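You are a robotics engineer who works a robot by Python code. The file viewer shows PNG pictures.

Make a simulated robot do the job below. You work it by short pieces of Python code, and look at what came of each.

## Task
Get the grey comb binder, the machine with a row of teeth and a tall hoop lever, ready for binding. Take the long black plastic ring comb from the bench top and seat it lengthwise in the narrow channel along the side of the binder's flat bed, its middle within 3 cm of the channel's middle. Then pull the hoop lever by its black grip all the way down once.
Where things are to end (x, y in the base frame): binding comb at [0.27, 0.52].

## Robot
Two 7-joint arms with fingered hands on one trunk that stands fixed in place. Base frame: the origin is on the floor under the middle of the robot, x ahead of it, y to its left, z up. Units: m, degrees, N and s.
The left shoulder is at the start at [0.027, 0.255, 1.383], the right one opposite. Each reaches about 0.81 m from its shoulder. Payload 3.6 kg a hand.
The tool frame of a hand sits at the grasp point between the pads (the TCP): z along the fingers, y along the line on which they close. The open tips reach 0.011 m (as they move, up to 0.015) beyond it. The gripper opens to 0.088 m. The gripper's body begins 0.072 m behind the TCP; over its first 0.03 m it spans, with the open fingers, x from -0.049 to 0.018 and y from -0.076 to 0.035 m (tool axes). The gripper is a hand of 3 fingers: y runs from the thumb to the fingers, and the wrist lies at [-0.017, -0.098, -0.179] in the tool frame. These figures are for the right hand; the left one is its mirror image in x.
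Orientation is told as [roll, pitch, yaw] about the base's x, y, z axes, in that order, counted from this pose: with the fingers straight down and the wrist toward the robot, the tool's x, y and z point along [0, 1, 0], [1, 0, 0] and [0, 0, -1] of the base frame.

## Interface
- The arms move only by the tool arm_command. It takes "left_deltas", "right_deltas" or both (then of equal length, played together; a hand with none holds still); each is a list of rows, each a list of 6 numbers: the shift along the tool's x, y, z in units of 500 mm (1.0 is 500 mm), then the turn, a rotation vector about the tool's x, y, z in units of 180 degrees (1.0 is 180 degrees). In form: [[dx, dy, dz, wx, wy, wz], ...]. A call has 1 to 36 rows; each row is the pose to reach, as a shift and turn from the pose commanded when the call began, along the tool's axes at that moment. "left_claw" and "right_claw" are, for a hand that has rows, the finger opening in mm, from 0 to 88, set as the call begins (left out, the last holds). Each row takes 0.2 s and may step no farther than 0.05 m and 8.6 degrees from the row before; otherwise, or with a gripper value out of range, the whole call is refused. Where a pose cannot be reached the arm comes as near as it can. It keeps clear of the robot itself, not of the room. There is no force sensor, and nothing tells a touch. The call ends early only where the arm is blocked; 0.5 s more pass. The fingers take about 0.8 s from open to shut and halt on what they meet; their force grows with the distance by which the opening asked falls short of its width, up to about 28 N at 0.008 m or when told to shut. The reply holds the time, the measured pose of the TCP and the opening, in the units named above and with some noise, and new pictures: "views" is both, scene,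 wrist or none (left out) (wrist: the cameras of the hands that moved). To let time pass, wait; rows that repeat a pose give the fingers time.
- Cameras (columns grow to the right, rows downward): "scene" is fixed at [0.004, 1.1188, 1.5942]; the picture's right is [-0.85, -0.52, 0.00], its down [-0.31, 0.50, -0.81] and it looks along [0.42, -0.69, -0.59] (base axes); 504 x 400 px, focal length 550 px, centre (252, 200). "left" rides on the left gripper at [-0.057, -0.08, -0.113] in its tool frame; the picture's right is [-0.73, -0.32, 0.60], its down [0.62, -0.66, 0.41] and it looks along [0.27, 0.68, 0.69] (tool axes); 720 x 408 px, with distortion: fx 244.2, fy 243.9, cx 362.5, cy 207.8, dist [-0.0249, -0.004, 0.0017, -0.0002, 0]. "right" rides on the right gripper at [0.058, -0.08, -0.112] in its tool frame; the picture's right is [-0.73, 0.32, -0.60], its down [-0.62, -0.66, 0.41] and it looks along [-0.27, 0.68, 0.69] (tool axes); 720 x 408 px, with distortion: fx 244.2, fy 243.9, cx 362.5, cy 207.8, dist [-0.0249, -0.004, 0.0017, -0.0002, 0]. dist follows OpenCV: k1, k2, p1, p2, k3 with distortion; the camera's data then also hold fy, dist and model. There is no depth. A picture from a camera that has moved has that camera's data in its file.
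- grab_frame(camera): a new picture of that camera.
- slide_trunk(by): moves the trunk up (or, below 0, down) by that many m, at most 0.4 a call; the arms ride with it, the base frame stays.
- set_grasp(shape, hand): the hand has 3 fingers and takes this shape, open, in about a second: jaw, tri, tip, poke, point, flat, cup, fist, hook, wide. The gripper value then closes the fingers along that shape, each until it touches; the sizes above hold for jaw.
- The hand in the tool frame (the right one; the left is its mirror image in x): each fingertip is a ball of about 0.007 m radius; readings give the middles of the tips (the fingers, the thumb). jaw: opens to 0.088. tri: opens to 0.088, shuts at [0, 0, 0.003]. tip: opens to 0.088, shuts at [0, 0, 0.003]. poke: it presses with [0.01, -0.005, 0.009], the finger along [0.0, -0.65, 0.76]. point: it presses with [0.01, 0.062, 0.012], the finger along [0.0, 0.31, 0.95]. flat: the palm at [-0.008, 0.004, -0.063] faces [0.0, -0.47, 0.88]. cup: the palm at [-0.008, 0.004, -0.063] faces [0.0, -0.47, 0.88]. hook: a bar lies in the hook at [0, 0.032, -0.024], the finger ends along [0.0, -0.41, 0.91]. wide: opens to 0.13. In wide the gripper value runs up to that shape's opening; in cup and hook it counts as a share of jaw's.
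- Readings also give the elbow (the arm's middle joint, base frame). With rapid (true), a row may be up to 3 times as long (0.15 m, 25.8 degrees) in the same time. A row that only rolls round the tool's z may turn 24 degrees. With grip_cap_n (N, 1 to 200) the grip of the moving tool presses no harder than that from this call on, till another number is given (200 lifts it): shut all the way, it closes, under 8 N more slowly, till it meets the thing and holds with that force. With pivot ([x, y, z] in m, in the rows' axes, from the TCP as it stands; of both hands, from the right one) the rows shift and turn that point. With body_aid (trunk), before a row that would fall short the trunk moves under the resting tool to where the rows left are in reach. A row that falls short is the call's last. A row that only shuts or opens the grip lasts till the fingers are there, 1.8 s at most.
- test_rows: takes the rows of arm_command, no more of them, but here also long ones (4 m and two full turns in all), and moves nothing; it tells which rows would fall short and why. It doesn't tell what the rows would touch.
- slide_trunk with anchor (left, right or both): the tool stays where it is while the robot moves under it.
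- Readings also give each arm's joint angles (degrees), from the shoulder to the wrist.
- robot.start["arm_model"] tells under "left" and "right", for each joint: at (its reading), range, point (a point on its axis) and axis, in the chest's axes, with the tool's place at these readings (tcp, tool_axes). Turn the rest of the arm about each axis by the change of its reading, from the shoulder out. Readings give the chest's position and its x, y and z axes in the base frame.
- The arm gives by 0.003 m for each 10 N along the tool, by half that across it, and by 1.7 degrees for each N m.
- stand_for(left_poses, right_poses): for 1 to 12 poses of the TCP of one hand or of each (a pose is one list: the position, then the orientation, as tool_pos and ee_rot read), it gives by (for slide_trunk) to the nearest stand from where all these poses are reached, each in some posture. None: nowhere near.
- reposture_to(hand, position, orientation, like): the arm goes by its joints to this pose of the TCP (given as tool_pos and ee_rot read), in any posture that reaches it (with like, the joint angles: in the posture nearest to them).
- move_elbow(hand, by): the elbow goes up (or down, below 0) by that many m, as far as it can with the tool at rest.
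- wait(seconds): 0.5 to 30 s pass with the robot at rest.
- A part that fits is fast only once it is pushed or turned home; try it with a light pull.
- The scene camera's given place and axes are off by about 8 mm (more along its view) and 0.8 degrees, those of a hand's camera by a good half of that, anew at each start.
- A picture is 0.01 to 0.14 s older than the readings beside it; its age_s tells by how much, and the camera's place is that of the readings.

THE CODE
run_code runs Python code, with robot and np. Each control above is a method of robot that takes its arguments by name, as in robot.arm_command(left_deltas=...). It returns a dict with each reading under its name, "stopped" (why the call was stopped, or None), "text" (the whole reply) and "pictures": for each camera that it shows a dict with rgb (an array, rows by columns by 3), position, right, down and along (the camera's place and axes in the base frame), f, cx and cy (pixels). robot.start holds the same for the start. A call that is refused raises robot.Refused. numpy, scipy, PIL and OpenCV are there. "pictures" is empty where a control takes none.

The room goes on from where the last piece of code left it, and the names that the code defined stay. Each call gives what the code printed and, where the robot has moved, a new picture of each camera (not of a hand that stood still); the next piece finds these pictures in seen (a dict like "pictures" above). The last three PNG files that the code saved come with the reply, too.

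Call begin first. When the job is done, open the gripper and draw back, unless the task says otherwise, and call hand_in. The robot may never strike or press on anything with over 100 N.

Request:
begin()

```text
The code runs in /workdir/runs/start0.
t: 0.0
left_tool_pos: [0.3327, 0.4479, 1.3081]
left_ee_rot: [-0.1, 0.0, -0.1]
left_width: 0.0876
left_shape: jaw
left_fingertips: [[-0.0099, 0.051, 0.0027], [0.0107, 0.0503, 0.0024], [0.0006, -0.0511, 0.0012]]
left_joint angles: [-3.4, 69.5, 43.7, 129.3, 78.3, -99.8, 24.3]
left_elbow: [0.0439, 0.5539, 1.2934]
right_tool_pos: [0.407, 0.0765, 1.2882]
right_ee_rot: [-0.1, 0.1, 0.0]
right_width: 0.0876
right_shape: jaw
right_fingertips: [[0.0103, 0.051, 0.0032], [-0.0096, 0.0512, 0.0035], [-0.0002, -0.0518, 0.0006]]
right_joint angles: [101.8, 0.7, -84.3, 100.8, -115.1, 99.5, -83.3]
right_elbow: [0.3361, -0.2307, 1.4436]
trunk travel left (down, up): [-0.525, 0.232]
chest position: [0.0095, 0.0019, 1.3836]
chest axes: [[0.9998, -0.0002, -0.0195], [0.0002, 1.0, -0.0016], [0.0195, 0.0015, 0.9998]]
at 0 s; pictures: scene, right, left
```

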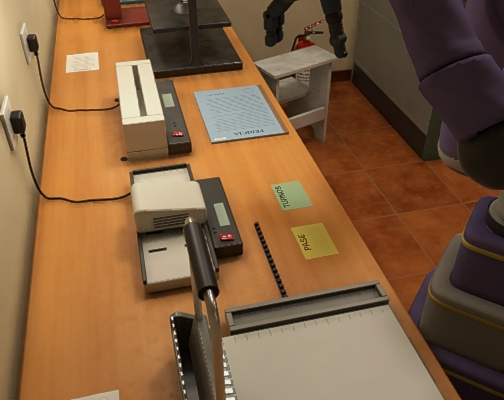

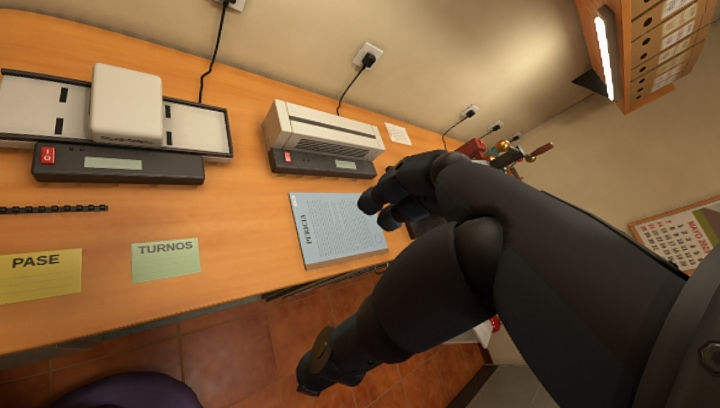

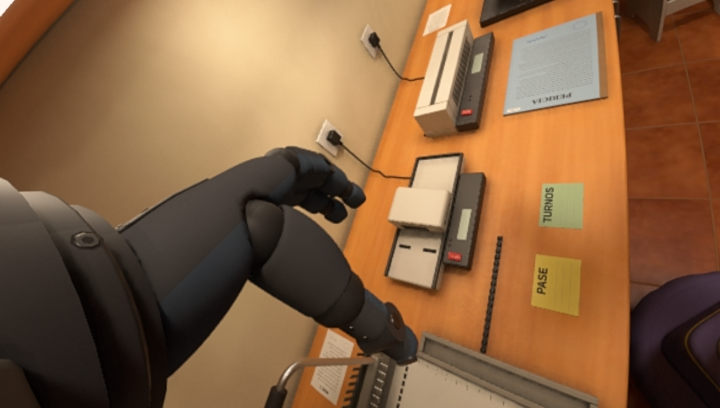

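```python
import numpy as np, cv2, json
from PIL import Image
st=robot.start
print(st.keys())
for k,p in st['pictures'].items():
    print(k,{kk:(np.round(v,4).tolist() if isinstance(v,(np.ndarray,list)) else v) for kk,v in p.items() if kk!='rgb'})
print(json.dumps(st['arm_model'],default=str))
def big(p,name,s=3,box=None):
    im=p['rgb']
    if box: im=im[box[1]:box[3],box[0]:box[2]]
    im=cv2.resize(np.asarray(im),None,fx=s,fy=s,interpolation=cv2.INTER_CUBIC)
    Image.fromarray(im).save(name)
big(st['pictures']['scene'],'s.png',3)
big(st['pictures']['left'],'l.png',2)
```

```text
dict_keys(['stopped', 'text', 't', 'left_tool_pos', 'left_ee_rot', 'left_width', 'left_shape', 'left_fingertips', 'left_joint angles', 'left_elbow', 'right_tool_pos', 'right_ee_rot', 'right_width', 'right_shape', 'right_fingertips', 'right_joint angles', 'right_elbow', 'trunk travel left (down, up)', 'chest position', 'chest axes', 'pictures', 'arm_model'])
scene {'position': [0.004, 1.1188, 1.5942], 'right': [-0.8533, -0.5214, 0.0], 'down': [-0.3085, 0.5049, -0.8062], 'along': [0.4204, -0.6879, -0.5917], 'f': 549.5, 'cx': 252.0, 'cy': 200.0, 'age_s': 0.102}
right {'position': [0.3273, 0.1341, 1.4017], 'right': [0.3183, -0.7357, 0.598], 'down': [-0.6657, -0.6225, -0.4115], 'along': [0.675, -0.2671, -0.6879], 'f': 244.2, 'cx': 362.5, 'cy': 207.8, 'fy': 243.9, 'dist': [-0.0249, -0.004, 0.0017, -0.0002, 0.0], 'model': 'radial', 'age_s': 0.044}
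left {'position': [0.2527, 0.3916, 1.4215], 'right': [-0.3189, -0.736, -0.5972], 'down': [-0.6656, 0.6225, -0.4117], 'along': [0.6747, 0.2662, -0.6885], 'f': 244.2, 'cx': 362.5, 'cy': 207.8, 'fy': 243.9, 'dist': [-0.0249, -0.004, 0.0017, -0.0002, 0.0], 'model': 'radial', 'age_s': 0.038}
{"left": {"at": [-3.44, 69.48, 43.72, 129.28, 78.31, -99.83, 24.26], "range": [[-66.0, 170.0], [-23.0, 147.0], [-147.0, 147.0], [2.0, 144.0], [-164.0, 164.0], [-115.0, 115.0], [-172.0, 172.0]], "point": [[0.0171, 0.1844, 0.0011], [0.0171, 0.2525, 0.0012], [0.0152, 0.3402, -0.0314], [0.0328, 0.5519, -0.0899], [0.1017, 0.54, -0.0232], [0.2193, 0.4604, 0.1117], [0.2533, 0.4605, 0.0685]], "axis": [[0.0, -1.0, -0.0016], [0.9983, 0.0001, -0.0579], [0.0203, -0.9371, 0.3486], [0.6508, -0.2523, -0.7162], [-0.6004, 0.4064, -0.6887], [-0.3233, -0.9111, -0.2558], [-0.6182, -0.0013, 0.7861]], "slides": [false, false, false, false, false, false, false], "tcp": [0.3208, 0.444, -0.0652], "tool_axes": [[0.0004, 1.0, 0.002], [0.9998, -0.0004, 0.0206], [0.0206, 0.002, -0.9998]]}, "right": {"at": [101.83, 0.72, -84.28, 100.82, -115.1, 99.47, -83.33], "range": [[-66.0, 170.0], [-23.0, 147.0], [-147.0, 147.0], [2.0, 144.0], [-164.0, 164.0], [-115.0, 115.0], [-172.0, 172.0]], "point": [[0.0171, -0.1887, 0.0005], [0.0171, -0.2568, 0.0004], [0.1086, -0.258, 0.0198], [0.322, -0.2318, 0.068], [0.3323, -0.1364, 0.0801], [0.2947, 0.0554, 0.092], [0.3287, 0.0555, 0.0488]], "axis": [[0.0, -1.0, -0.0016], [0.2071, 0.0015, -0.9783], [0.9782, -0.0129, 0.207], [-0.2073, -0.1012, 0.973], [-0.1919, 0.9795, 0.061], [-0.7808, -0.1147, -0.6142], [0.6181, 0.002, -0.7861]], "slides": [false, false, false, false, false, false, false], "tcp": [0.3962, 0.0726, -0.0849], "tool_axes": [[-0.0001, 1.0, 0.0025], [0.9998, 0.0001, 0.0205],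 [0.0205, 0.0025, -0.9998]]}}
at 0 s; pictures: s.png, l.png
```

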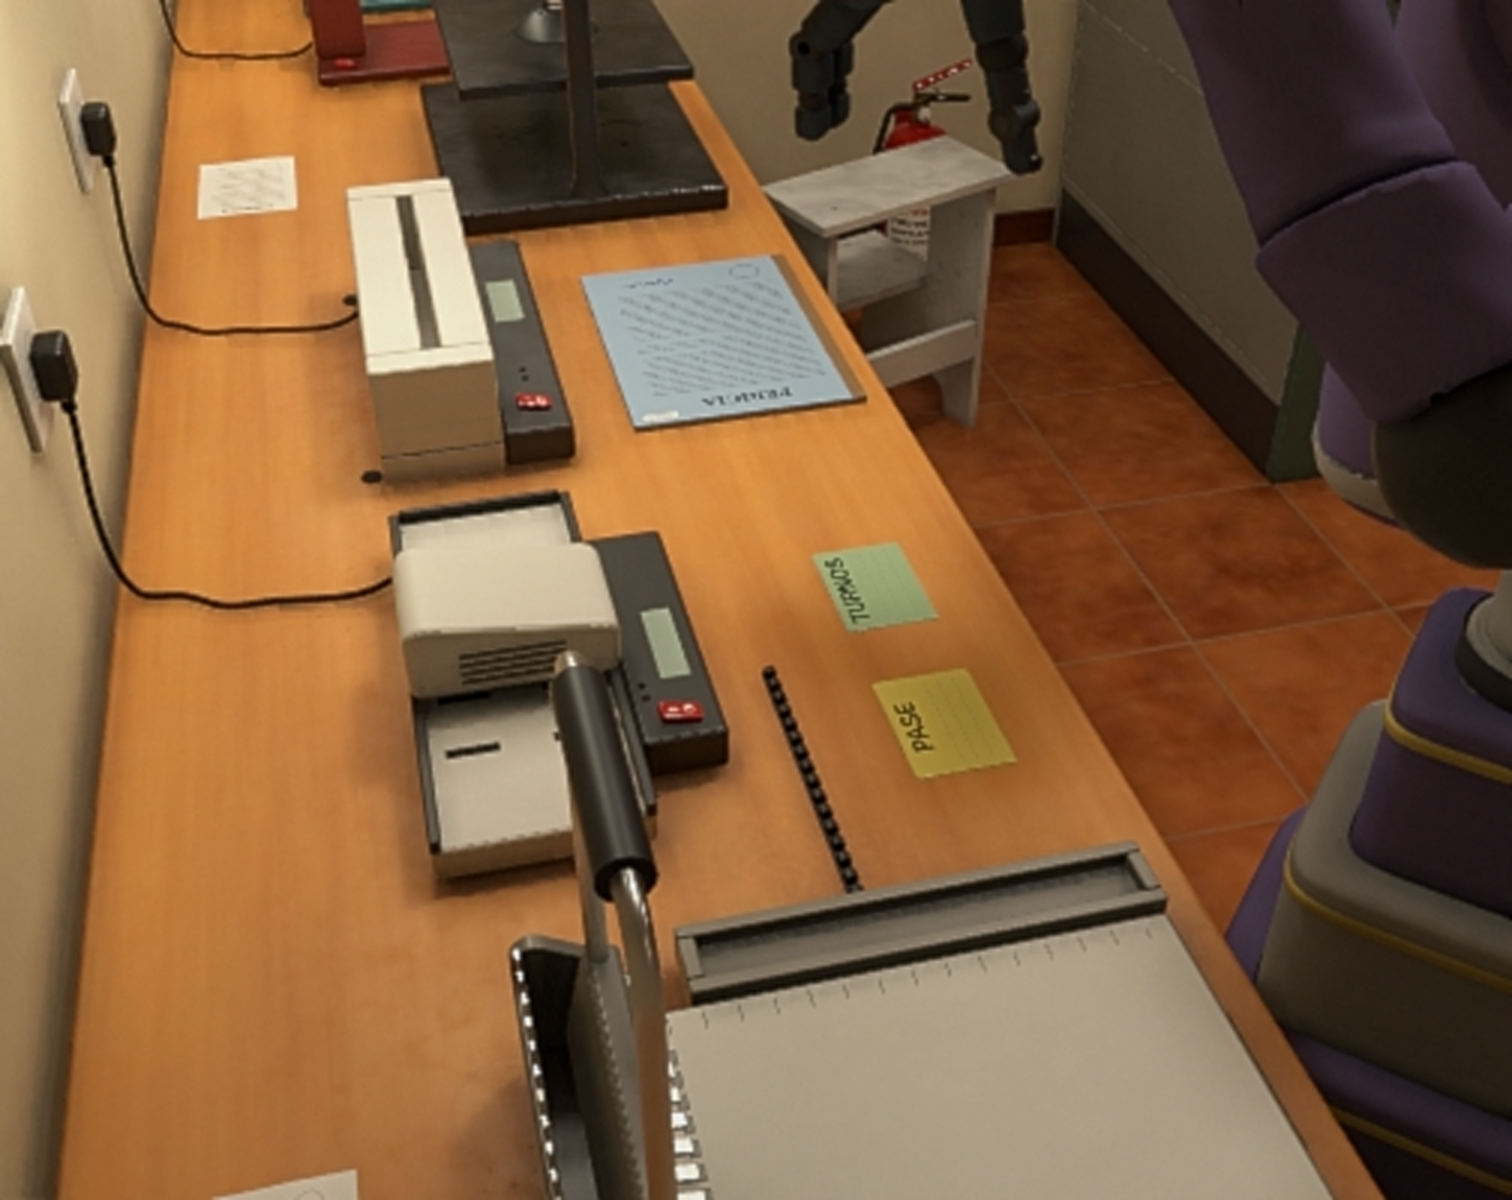

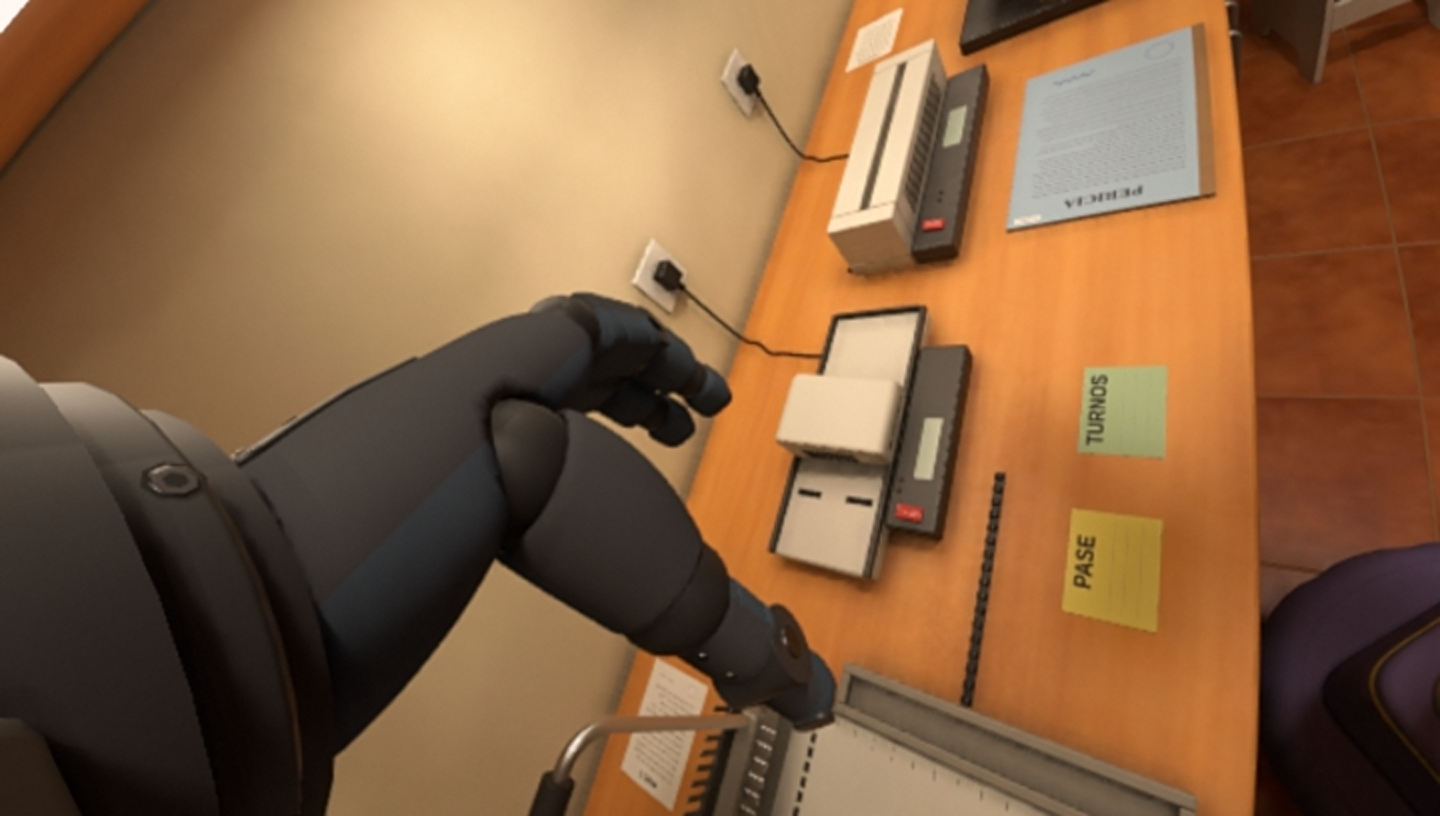

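```python
from scipy.spatial.transform import Rotation as Rot
def camK(p):
    K=np.array([[p['f'],0,p['cx']],[0,p.get('fy',p['f']),p['cy']],[0,0,1.]])
    d=np.array(p.get('dist',[0,0,0,0,0]),float)
    R=np.array([p['right'],p['down'],p['along']],float).T
    return K,d,R,np.array(p['position'],float)
def ray(p,u,v):
    K,d,R,c=camK(p)
    n=cv2.undistortPoints(np.array([[[u,v]]],float),K,d)[0,0]
    r=R@np.array([n[0],n[1],1.]); return c,r/np.linalg.norm(r)
def proj(p,X):
    K,d,R,c=camK(p)
    X=np.atleast_2d(np.array(X,float))
    Xc=(X-c)@R
    uv,_=cv2.projectPoints(Xc.reshape(-1,1,3),np.zeros(3),np.zeros(3),K,d)
    return uv.reshape(-1,2)
def onz(p,u,v,z):
    c,r=ray(p,u,v); return c+r*(z-c[2])/r[2]
def tri(obs):
    A=np.zeros((3,3));b=np.zeros(3);rs=[]
    for p,u,v in obs:
        c,r=ray(p,u,v);M=np.eye(3)-np.outer(r,r);A+=M;b+=M@c;rs.append((c,M))
    X=np.linalg.solve(A,b)
    return X,[float(np.linalg.norm(M@(X-c))) for c,M in rs]
np.set_printoptions(precision=4,suppress=True)
P0=st['pictures'];S=P0['scene'];L=P0['left'];Rr=P0['right']
print('comb far end',tri([(S,256.3,222.7),(L,500,236.5),(Rr,107,208)]))
print('PASE corner',tri([(S,873/3,683/3),(L,1072/2,509/2)]))
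print('PASE corner',tri([(S,966/3,668/3),(L,1163/2,519/2),(Rr,81,292)]))
print('TURNOS corner',tri([(S,896/3,542/3),(L,1167/2,366/2),(Rr,201,272)]))
print('chan corner',tri([(S,677/3,930/3),(L,846/2,664/2)]))
print('chan corner',tri([(S,1137/3,842/3),(L,1196/2,797/2)]))
print('grip end',tri([(S,570/3,665/3),(L,557/2,778/2)]))
```

```text
comb far end (array([0.4624, 0.348 , 0.874 ]), [0.0031572830171200474, 0.003971571173202612, 0.0054383862582128946])
PASE corner (array([0.3952, 0.3259, 0.8775]), [0.0008801145971256174, 0.000880114597125544])
PASE corner (array([0.3481, 0.2732, 0.872 ]), [0.0015799147496784887, 0.004866120225114368, 0.005027211954261309])
TURNOS corner (array([0.4572, 0.1652, 0.8744]), [0.004518131470110213, 0.005574459179279121, 0.006315084798471038])
chan corner (array([0.3794, 0.5941, 0.8908]), [0.0020258185141177106, 0.0020258185141177557])
chan corner (array([0.1841, 0.399 , 0.8958]), [0.00561633921405296, 0.005616339214052965])
grip end (array([0.344 , 0.7066, 1.1718]), [0.0014418642512216266, 0.0014418642512215322])
at 0 s; pictures: none, as the robot has not moved
```

```python
def ortho(p,z,x0=-0.1,x1=0.8,y0=0.1,y1=1.0,res=0.001,grid=0.05):
    xs=np.arange(x1,x0,-res);ys=np.arange(y1,y0,-res)
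    X,Y=np.meshgrid(xs,ys,indexing='ij')
    Pw=np.stack([X,Y,np.full_like(X,z)],-1).reshape(-1,3)
    K,d,R,c=camK(p)
    Xc=(Pw-c)@R
    x=Xc[:,0]/Xc[:,2];y=Xc[:,1]/Xc[:,2];r2=x*x+y*y
    k=1+d[0]*r2+d[1]*r2*r2
    xd=x*k+2*d[2]*x*y+d[3]*(r2+2*x*x);yd=y*k+d[2]*(r2+2*y*y)+2*d[3]*x*y
    u=K[0,0]*xd+K[0,2];v=K[1,1]*yd+K[1,2]
    bad=(Xc[:,2]<=0.01)|(r2>4.5);u[bad]=-10;v[bad]=-10
    im=cv2.remap(np.asarray(p['rgb']),u.reshape(X.shape).astype(np.float32),v.reshape(X.shape).astype(np.float32),cv2.INTER_CUBIC)
    im=im.copy()
    if grid:
        for gx in np.arange(np.ceil(x0/grid)*grid,x1,grid):
            r=int(round((x1-gx)/res));cv2.line(im,(0,r),(12,r),(0,255,255),1);cv2.putText(im,'%.2f'%gx,(14,r+4),0,0.4,(0,255,255),1)
        for gy in np.arange(np.ceil(y0/grid)*grid,y1,grid):
            cc=int(round((y1-gy)/res));cv2.line(im,(cc,0),(cc,12),(0,255,255),1);cv2.putText(im,'%.2f'%gy,(cc-14,24),0,0.4,(0,255,255),1)
    return im
Image.fromarray(np.hstack([ortho(S,0.875),ortho(L,0.875)])).save('o.png')
```

```text
at 0 s; pictures: o.png
```

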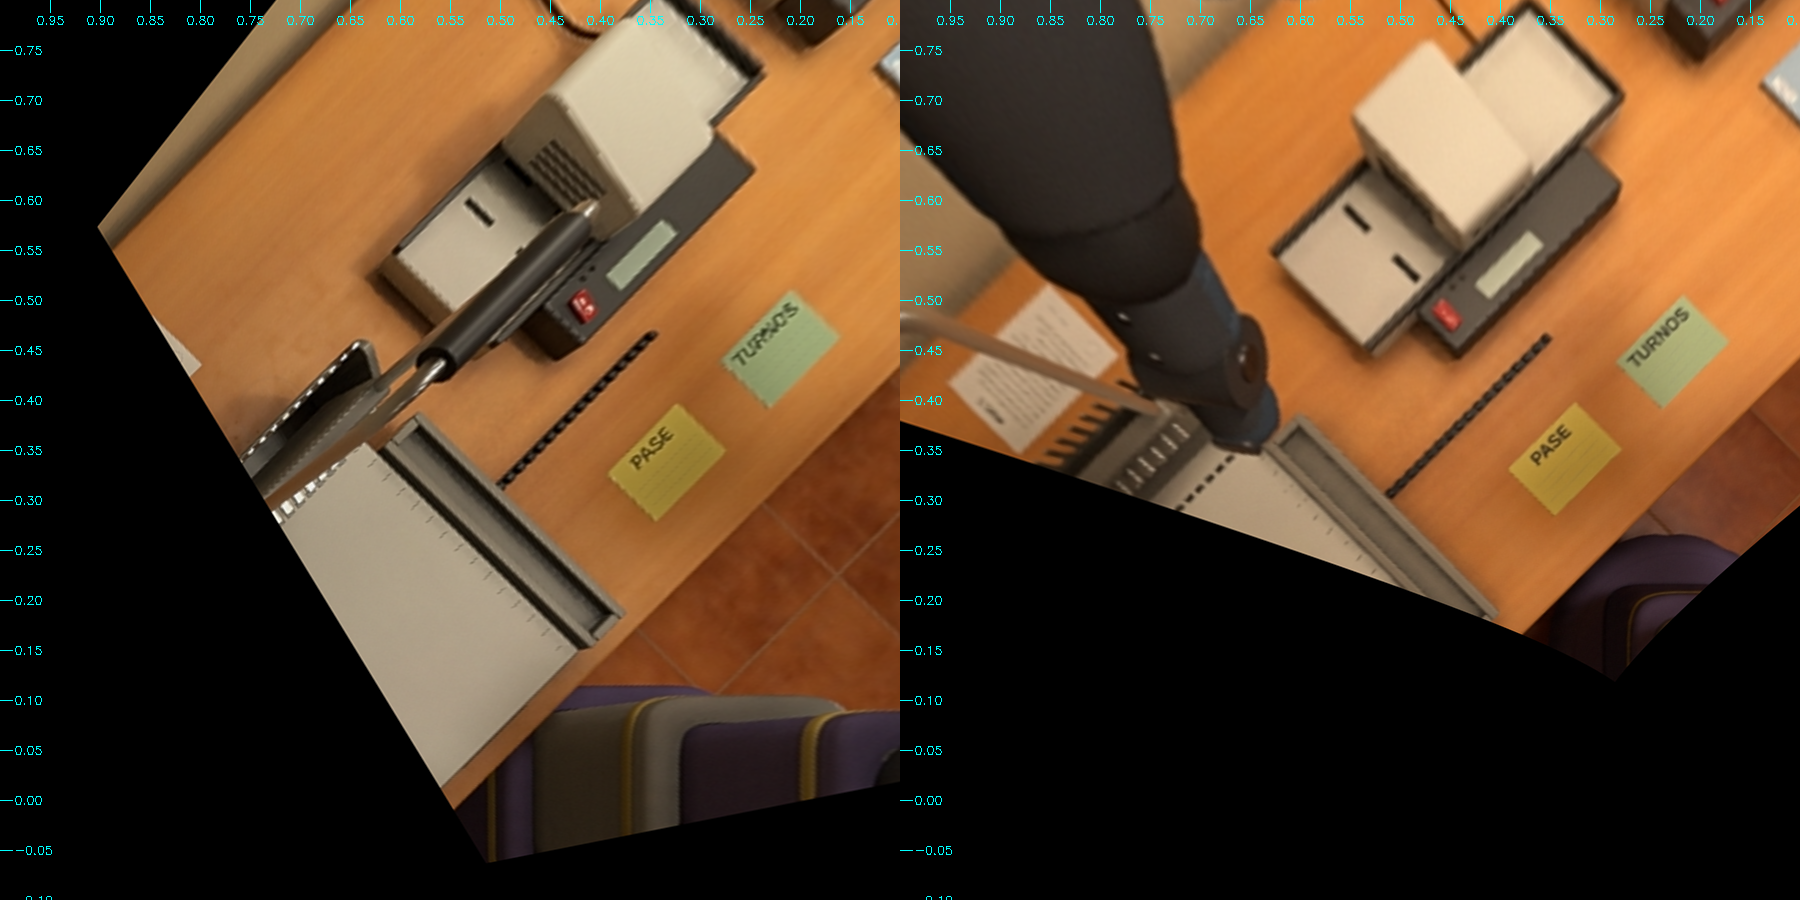

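```python
R0=np.array([[0,1,0],[1,0,0],[0,0,-1.]]).T
def rpy2R(rpy): return Rot.from_euler('xyz',rpy,degrees=True).as_matrix()@R0
def R2rpy(R): return Rot.from_matrix(R@R0.T).as_euler('xyz',degrees=True)
last=dict(st)
def upd(r):
    global last
    for k,v in r.items():
        if k!='pictures': last[k]=v
    return r
def pose(h='left'): return np.array(last[h+'_tool_pos'],float),rpy2R(last[h+'_ee_rot'])
def mkrows(h,wps,step=0.03,ang=6.0,start=None):
    p0,Ra=start if start is not None else pose(h)
    rows=[];pc,Rc=p0,Ra
    for p,R in wps:
        p=np.array(p,float)
        if np.shape(R)==(3,): R=rpy2R(R)
        rv=Rot.from_matrix(Rc.T@R).as_rotvec()
        n=max(1,int(np.ceil(max(np.linalg.norm(p-pc)/step,np.degrees(np.linalg.norm(rv))/ang))))
        for i in range(1,n+1):
            t=i/n;pi=pc+(p-pc)*t;Ri=Rc@Rot.from_rotvec(rv*t).as_matrix()
            rows.append(list((Ra.T@(pi-p0))/0.5)+list(Rot.from_matrix(Ra.T@Ri).as_rotvec()/np.pi))
        pc,Rc=p,R
    return [[float(x) for x in r] for r in rows]
def show(r,h='left'):
    print('t',r.get('t'),'stop',r.get('stopped'),'pos',r[h+'_tool_pos'],'rot',r[h+'_ee_rot'],'w',r[h+'_width'],'q',r[h+'_joint angles'],'elb',r[h+'_elbow'],'chest',r['chest position'])
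def go(h,wps,claw=None,step=0.03,ang=6.0,views='none',hold=0,**kw):
    rows=mkrows(h,wps,step,ang)
    rows+= [rows[-1]]*hold
    assert len(rows)<=36,len(rows)
    a={h+'_deltas':rows}
    if claw is not None: a[h+'_claw']=claw
    if views!='none': a['views']=views
    r=upd(robot.arm_command(**a,**kw));show(r,h);return r
def test(h,wps,step=0.1,ang=20):
    rows=mkrows(h,wps,step,ang)
    r=robot.test_rows(**{h+'_deltas':rows});print(r['text']);return r
test('left',[([0.25,0.5,1.25],[0,0,45])])
test('left',[([0.25,0.5,1.25],[0,0,90])])
test('left',[([0.38,0.43,1.1],[0,0,45]),([0.38,0.43,0.88],[0,0,45]),([0.38,0.43,1.0],[0,0,45]),([0.28,0.5,1.0],[0,0,-45]),([0.28,0.5,0.9],[0,0,-45])])
test('left',[([0.38,0.43,1.1],[0,0,45]),([0.38,0.43,0.88],[0,0,45]),([0.38,0.43,1.0],[0,0,45]),([0.28,0.5,1.0],[0,0,135]),([0.28,0.5,0.9],[0,0,135])])
```

```text
left hand would fall short: row 3 (row 3: joint 4 at its end (1 is at the shoulder); short by 0.01 m and 4.0 degrees; the last pose is in reach with the trunk moved by -0.05 m; with body_aid the robot looks for a place from which the rows are in reach)
left fingertips at the last pose, as now bent (base frame): [[0.291, 0.528, 1.249], [0.277, 0.542, 1.249], [0.212, 0.463, 1.251]]
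left hand would fall short: row 5 (row 5: joint 1, 4, 6 at its end (1 is at the shoulder); short by 0.022 m and 18.0 degrees; another posture of the arm reaches the last pose; with body_aid the robot looks for a place from which the rows are in reach)
left fingertips at the last pose, as now bent (base frame): [[0.258, 0.55, 1.249], [0.238, 0.55, 1.249], [0.248, 0.448, 1.251]]
every row is in reach
left fingertips at the last pose, as now bent (base frame): [[0.307, 0.456, 0.899], [0.321, 0.47, 0.899], [0.242, 0.535, 0.901]]
every row is in reach
left fingertips at the last pose, as now bent (base frame): [[0.249, 0.543, 0.899], [0.234, 0.528, 0.899], [0.314, 0.463, 0.901]]
at 0 s; pictures: scene
```

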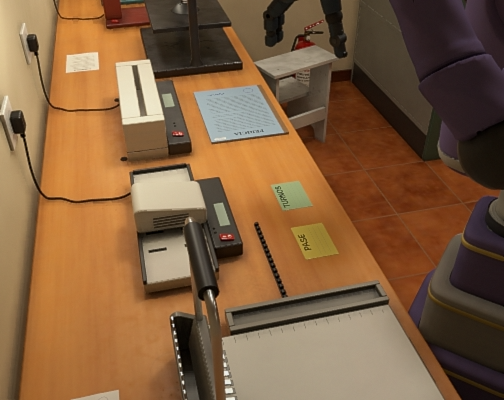

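```python
test('left',[([0.33,0.45,1.15],[0,0,45]),([0.28,0.48,1.12],[0,0,100])])
r=go('left',[([0.33,0.45,1.15],[0,0,45])],views='both')
V1=r['pictures']
big(V1['left'],'l.png',2)
```

```text
every row is in reach
left fingertips at the last pose, as now bent (base frame): [[0.279, 0.531, 1.119], [0.259, 0.528, 1.119], [0.287, 0.429, 1.121]]
t 2.7 stop None pos [0.33, 0.4496, 1.152] rot [0.0, 0.2, 44.9] w 0.0876 q [-14.2, 58.8, 19.5, 139.7, 33.0, -103.5, 68.7] elb [0.0125, 0.5265, 1.2265] chest [0.0095, 0.0018, 1.3832]
at 3 s; pictures: scene, left, l.png
```

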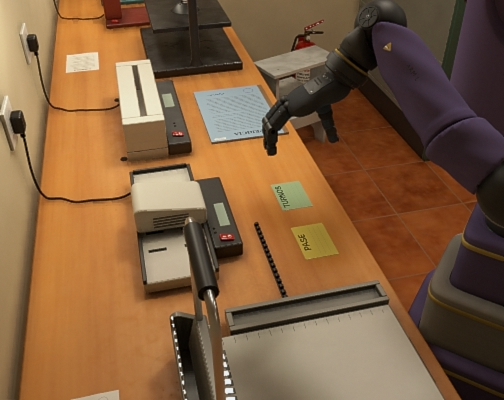

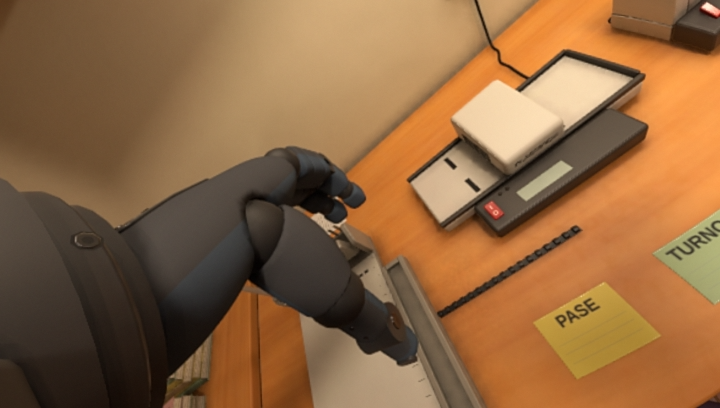

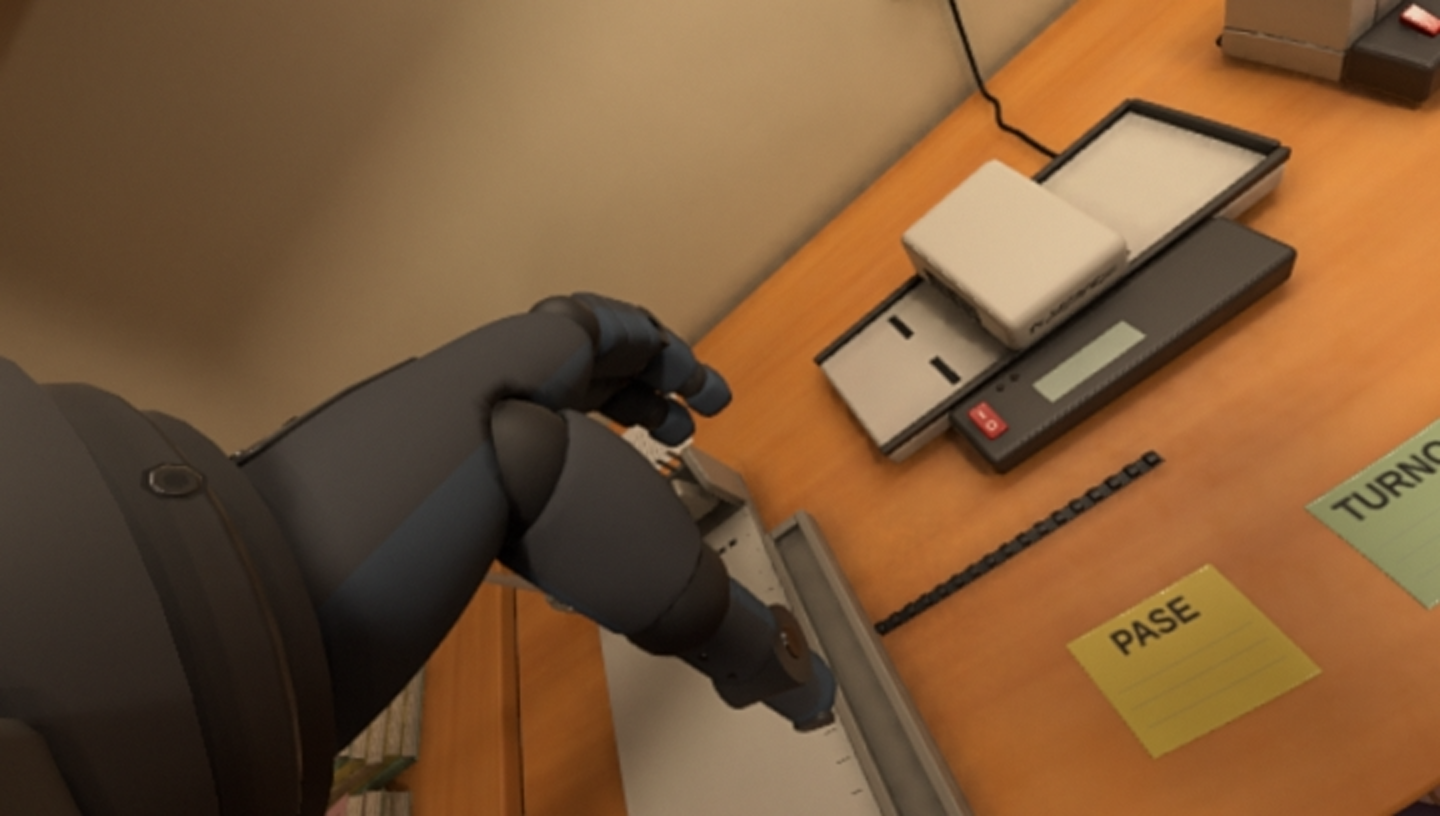

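```python
test('left',[([0.28,0.48,1.12],[0,0,100]),([0.26,0.50,1.10],[0,0,135])])
r=go('left',[([0.28,0.48,1.12],[0,0,100])],views='both')
V2=r['pictures']
big(V2['left'],'l.png',2)
```

```text
every row is in reach
left fingertips at the last pose, as now bent (base frame): [[0.229, 0.543, 1.097], [0.215, 0.528, 1.097], [0.294, 0.464, 1.099]]
t 5.2 stop None pos [0.2771, 0.4799, 1.1205] rot [0.1, -0.2, 100.5] w 0.0876 q [1.3, 82.0, -14.6, 133.8, 52.0, -115.9, 141.7] elb [0.0551, 0.5637, 1.3324] chest [0.0097, 0.0019, 1.3831]
at 5 s; pictures: scene, left, l.png
```

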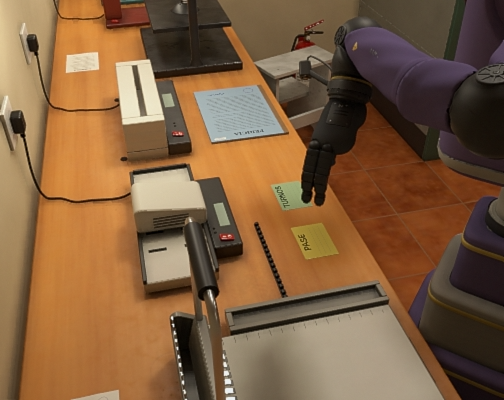

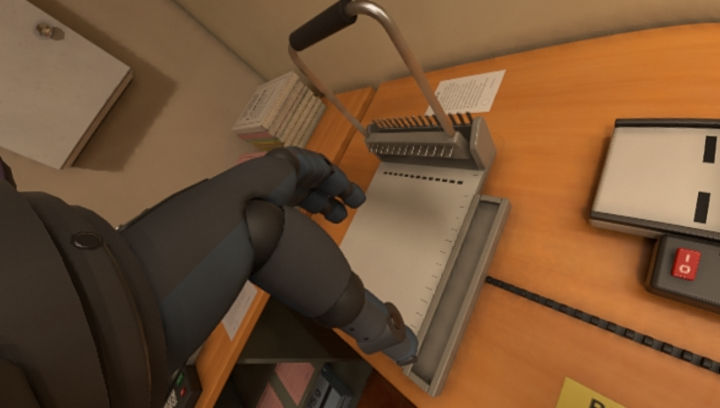

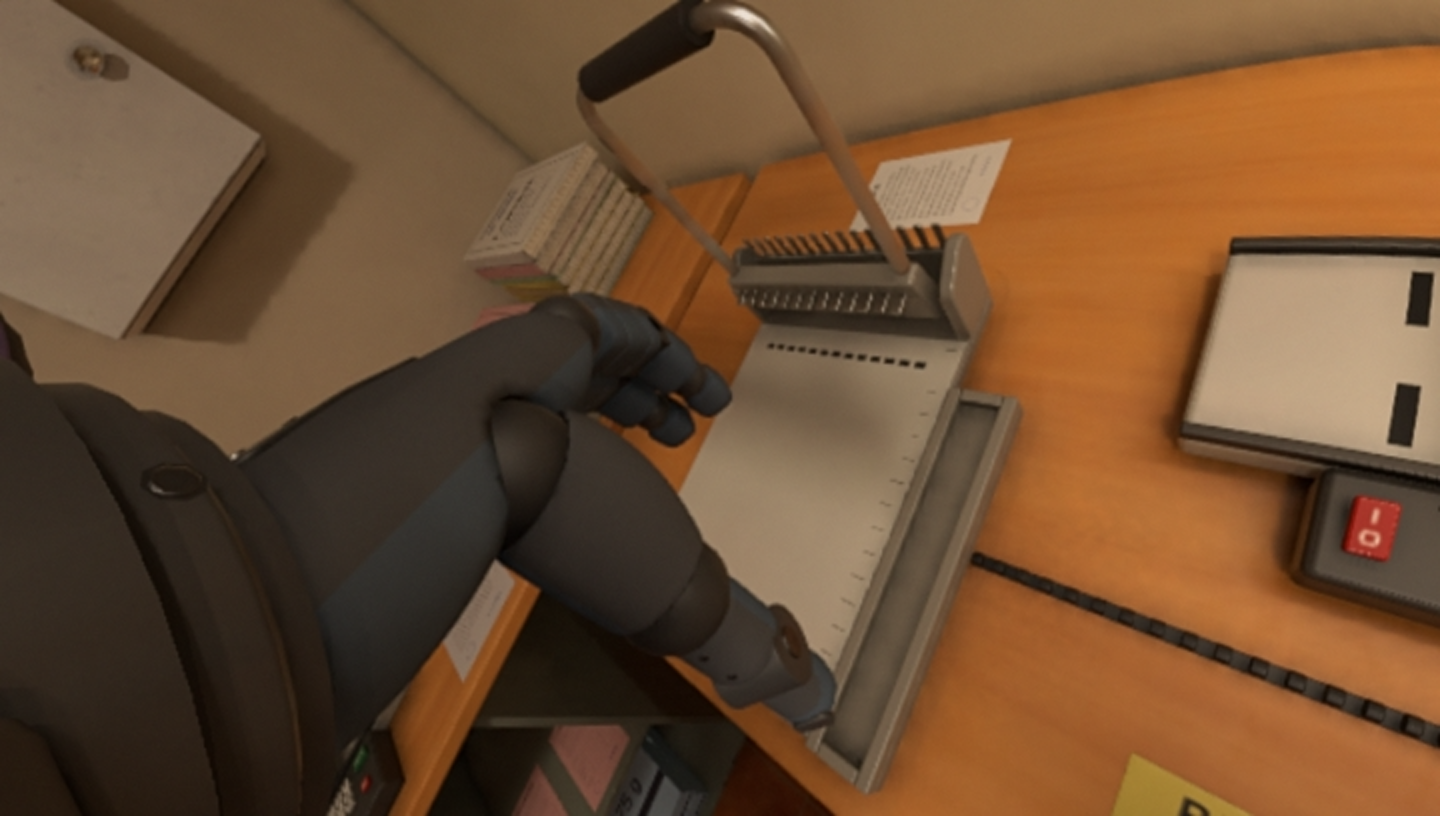

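```python
def zoom(p,box,s,name=None,gamma=1.0,tick=10):
    im=np.asarray(p['rgb'])[box[1]:box[3],box[0]:box[2]]
    im=cv2.resize(im,None,fx=s,fy=s,interpolation=cv2.INTER_CUBIC)
    if gamma!=1: im=(255*(im/255.)**gamma).astype(np.uint8)
    im=im.copy()
    for u in range(int(np.ceil(box[0]/tick))*tick,box[2],tick):
        x=int((u-box[0]+0.5)*s);cv2.line(im,(x,0),(x,6),(0,255,255),1)
        if u%(2*tick)==0: cv2.putText(im,str(u),(x-12,18),0,0.4,(0,255,255),1)
    for v in range(int(np.ceil(box[1]/tick))*tick,box[3],tick):
        y=int((v-box[1]+0.5)*s);cv2.line(im,(0,y),(6,y),(0,255,255),1)
        if v%(2*tick)==0: cv2.putText(im,str(v),(8,y+4),0,0.4,(0,255,255),1)
    if name: Image.fromarray(im).save(name)
    return im
zoom(V2['left'],(390,180,600,408),5,'a.png',0.8)
zoom(V2['left'],(280,0,520,200),5,'b.png',0.8)
zoom(V1['left'],(370,200,620,408),5,'c.png',0.8);
```

```text
at 5 s; pictures: a.png, b.png, c.png
```

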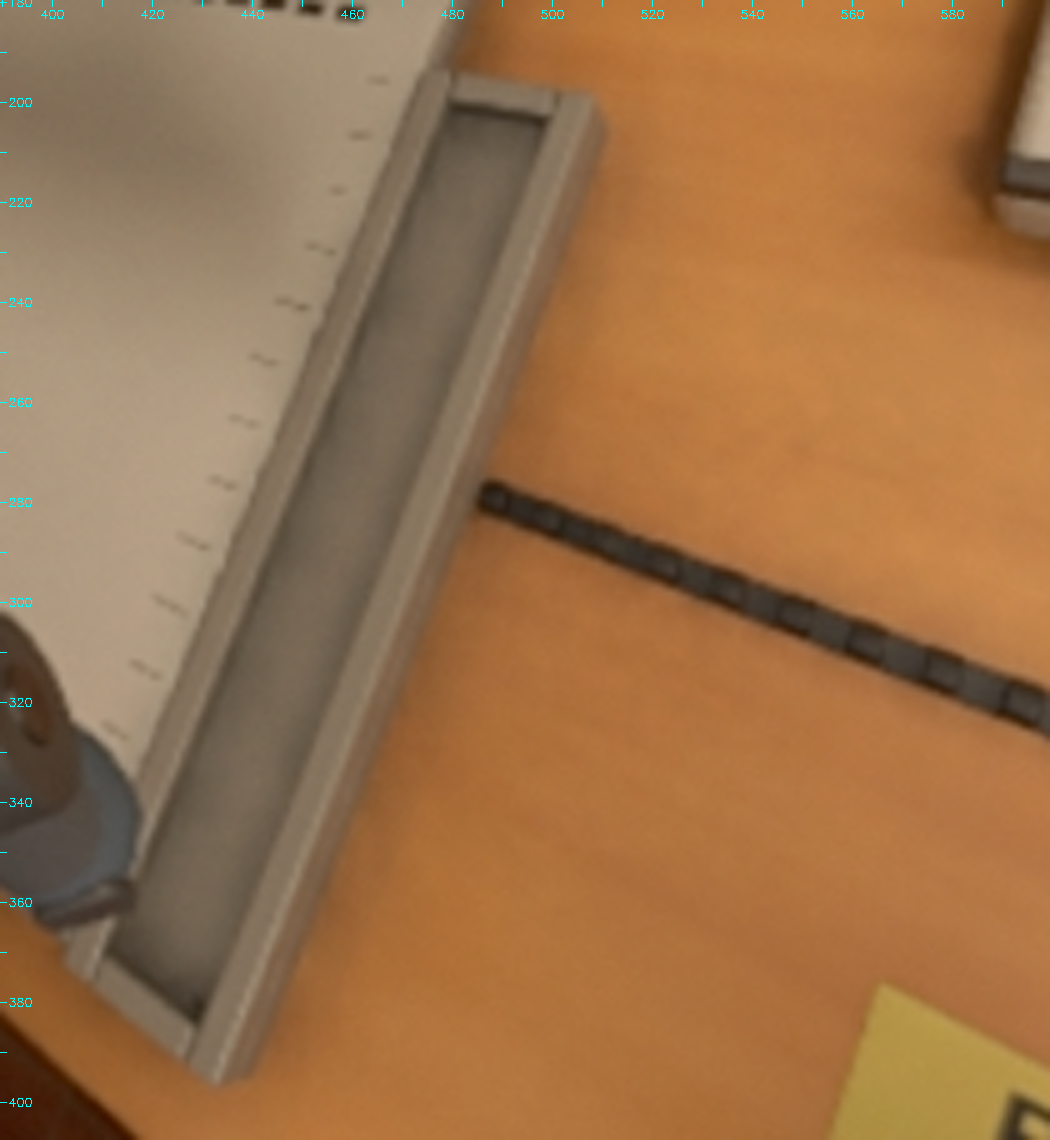

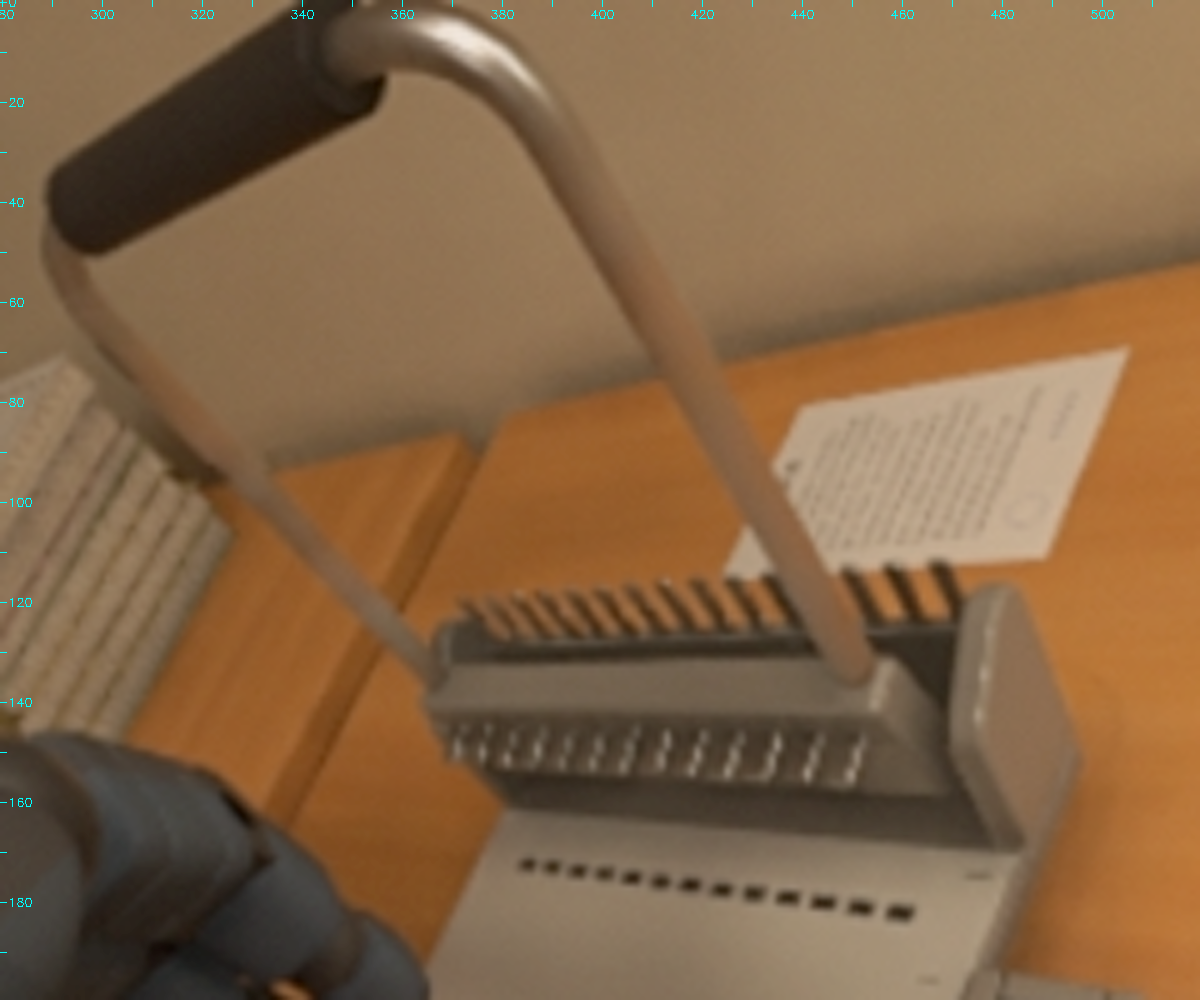

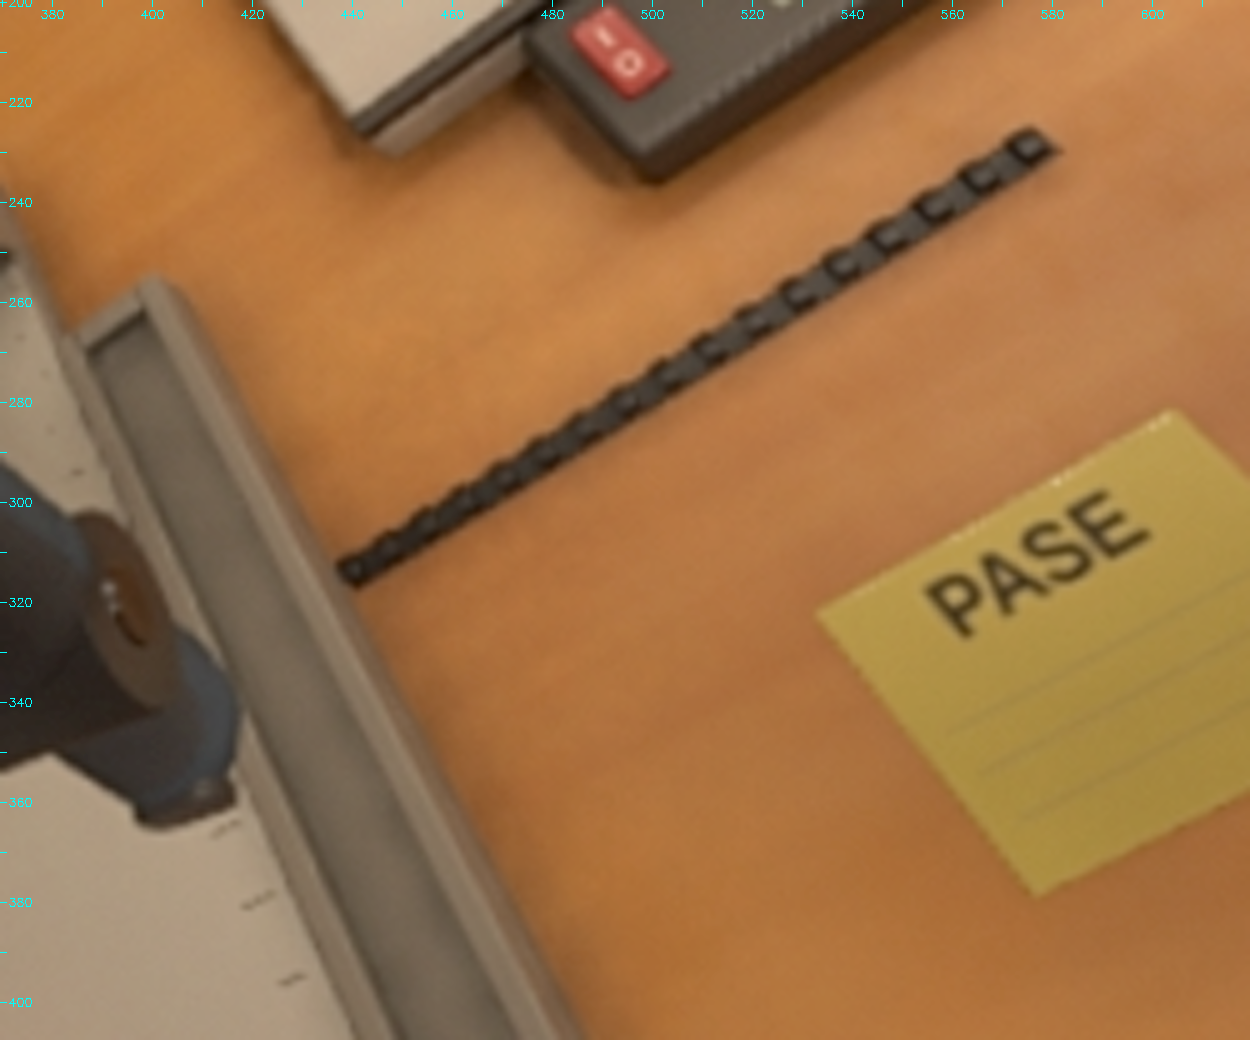

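```python
r=go('left',[([0.33,0.42,1.03],[0,0,70])],views='both',hold=1)
V3=r['pictures']
big(V3['left'],'a.png',2)
test('left',[([0.30,0.50,1.05],[0,0,0]),([0.27,0.55,1.05],[0,0,-45])])
r=go('left',[([0.33,0.52,1.05],[0,0,0])],views='both',hold=1)
V4=r['pictures']
big(V4['left'],'b.png',2)
```

```text
t 6.9 stop None pos [0.3291, 0.42, 1.0308] rot [-0.2, 0.2, 69.6] w 0.0876 q [9.9, 66.0, -36.5, 127.9, 22.2, -102.8, 116.3] elb [0.0711, 0.533, 1.2493] chest [0.01, 0.001, 1.386]
every row is in reach
left fingertips at the last pose, as now bent (base frame): [[0.301, 0.506, 1.046], [0.315, 0.52, 1.046], [0.235, 0.585, 1.049]]
t 9.7 stop None pos [0.3313, 0.5192, 1.049] rot [0.2, 0.1, 0.0] w 0.0876 q [-3.7, 106.8, -44.7, 113.2, 12.9, -11.1, 89.0] elb [0.0524, 0.5614, 1.457] chest [0.0096, 0.0024, 1.387]
at 10 s; pictures: scene, left, a.png, b.png
```

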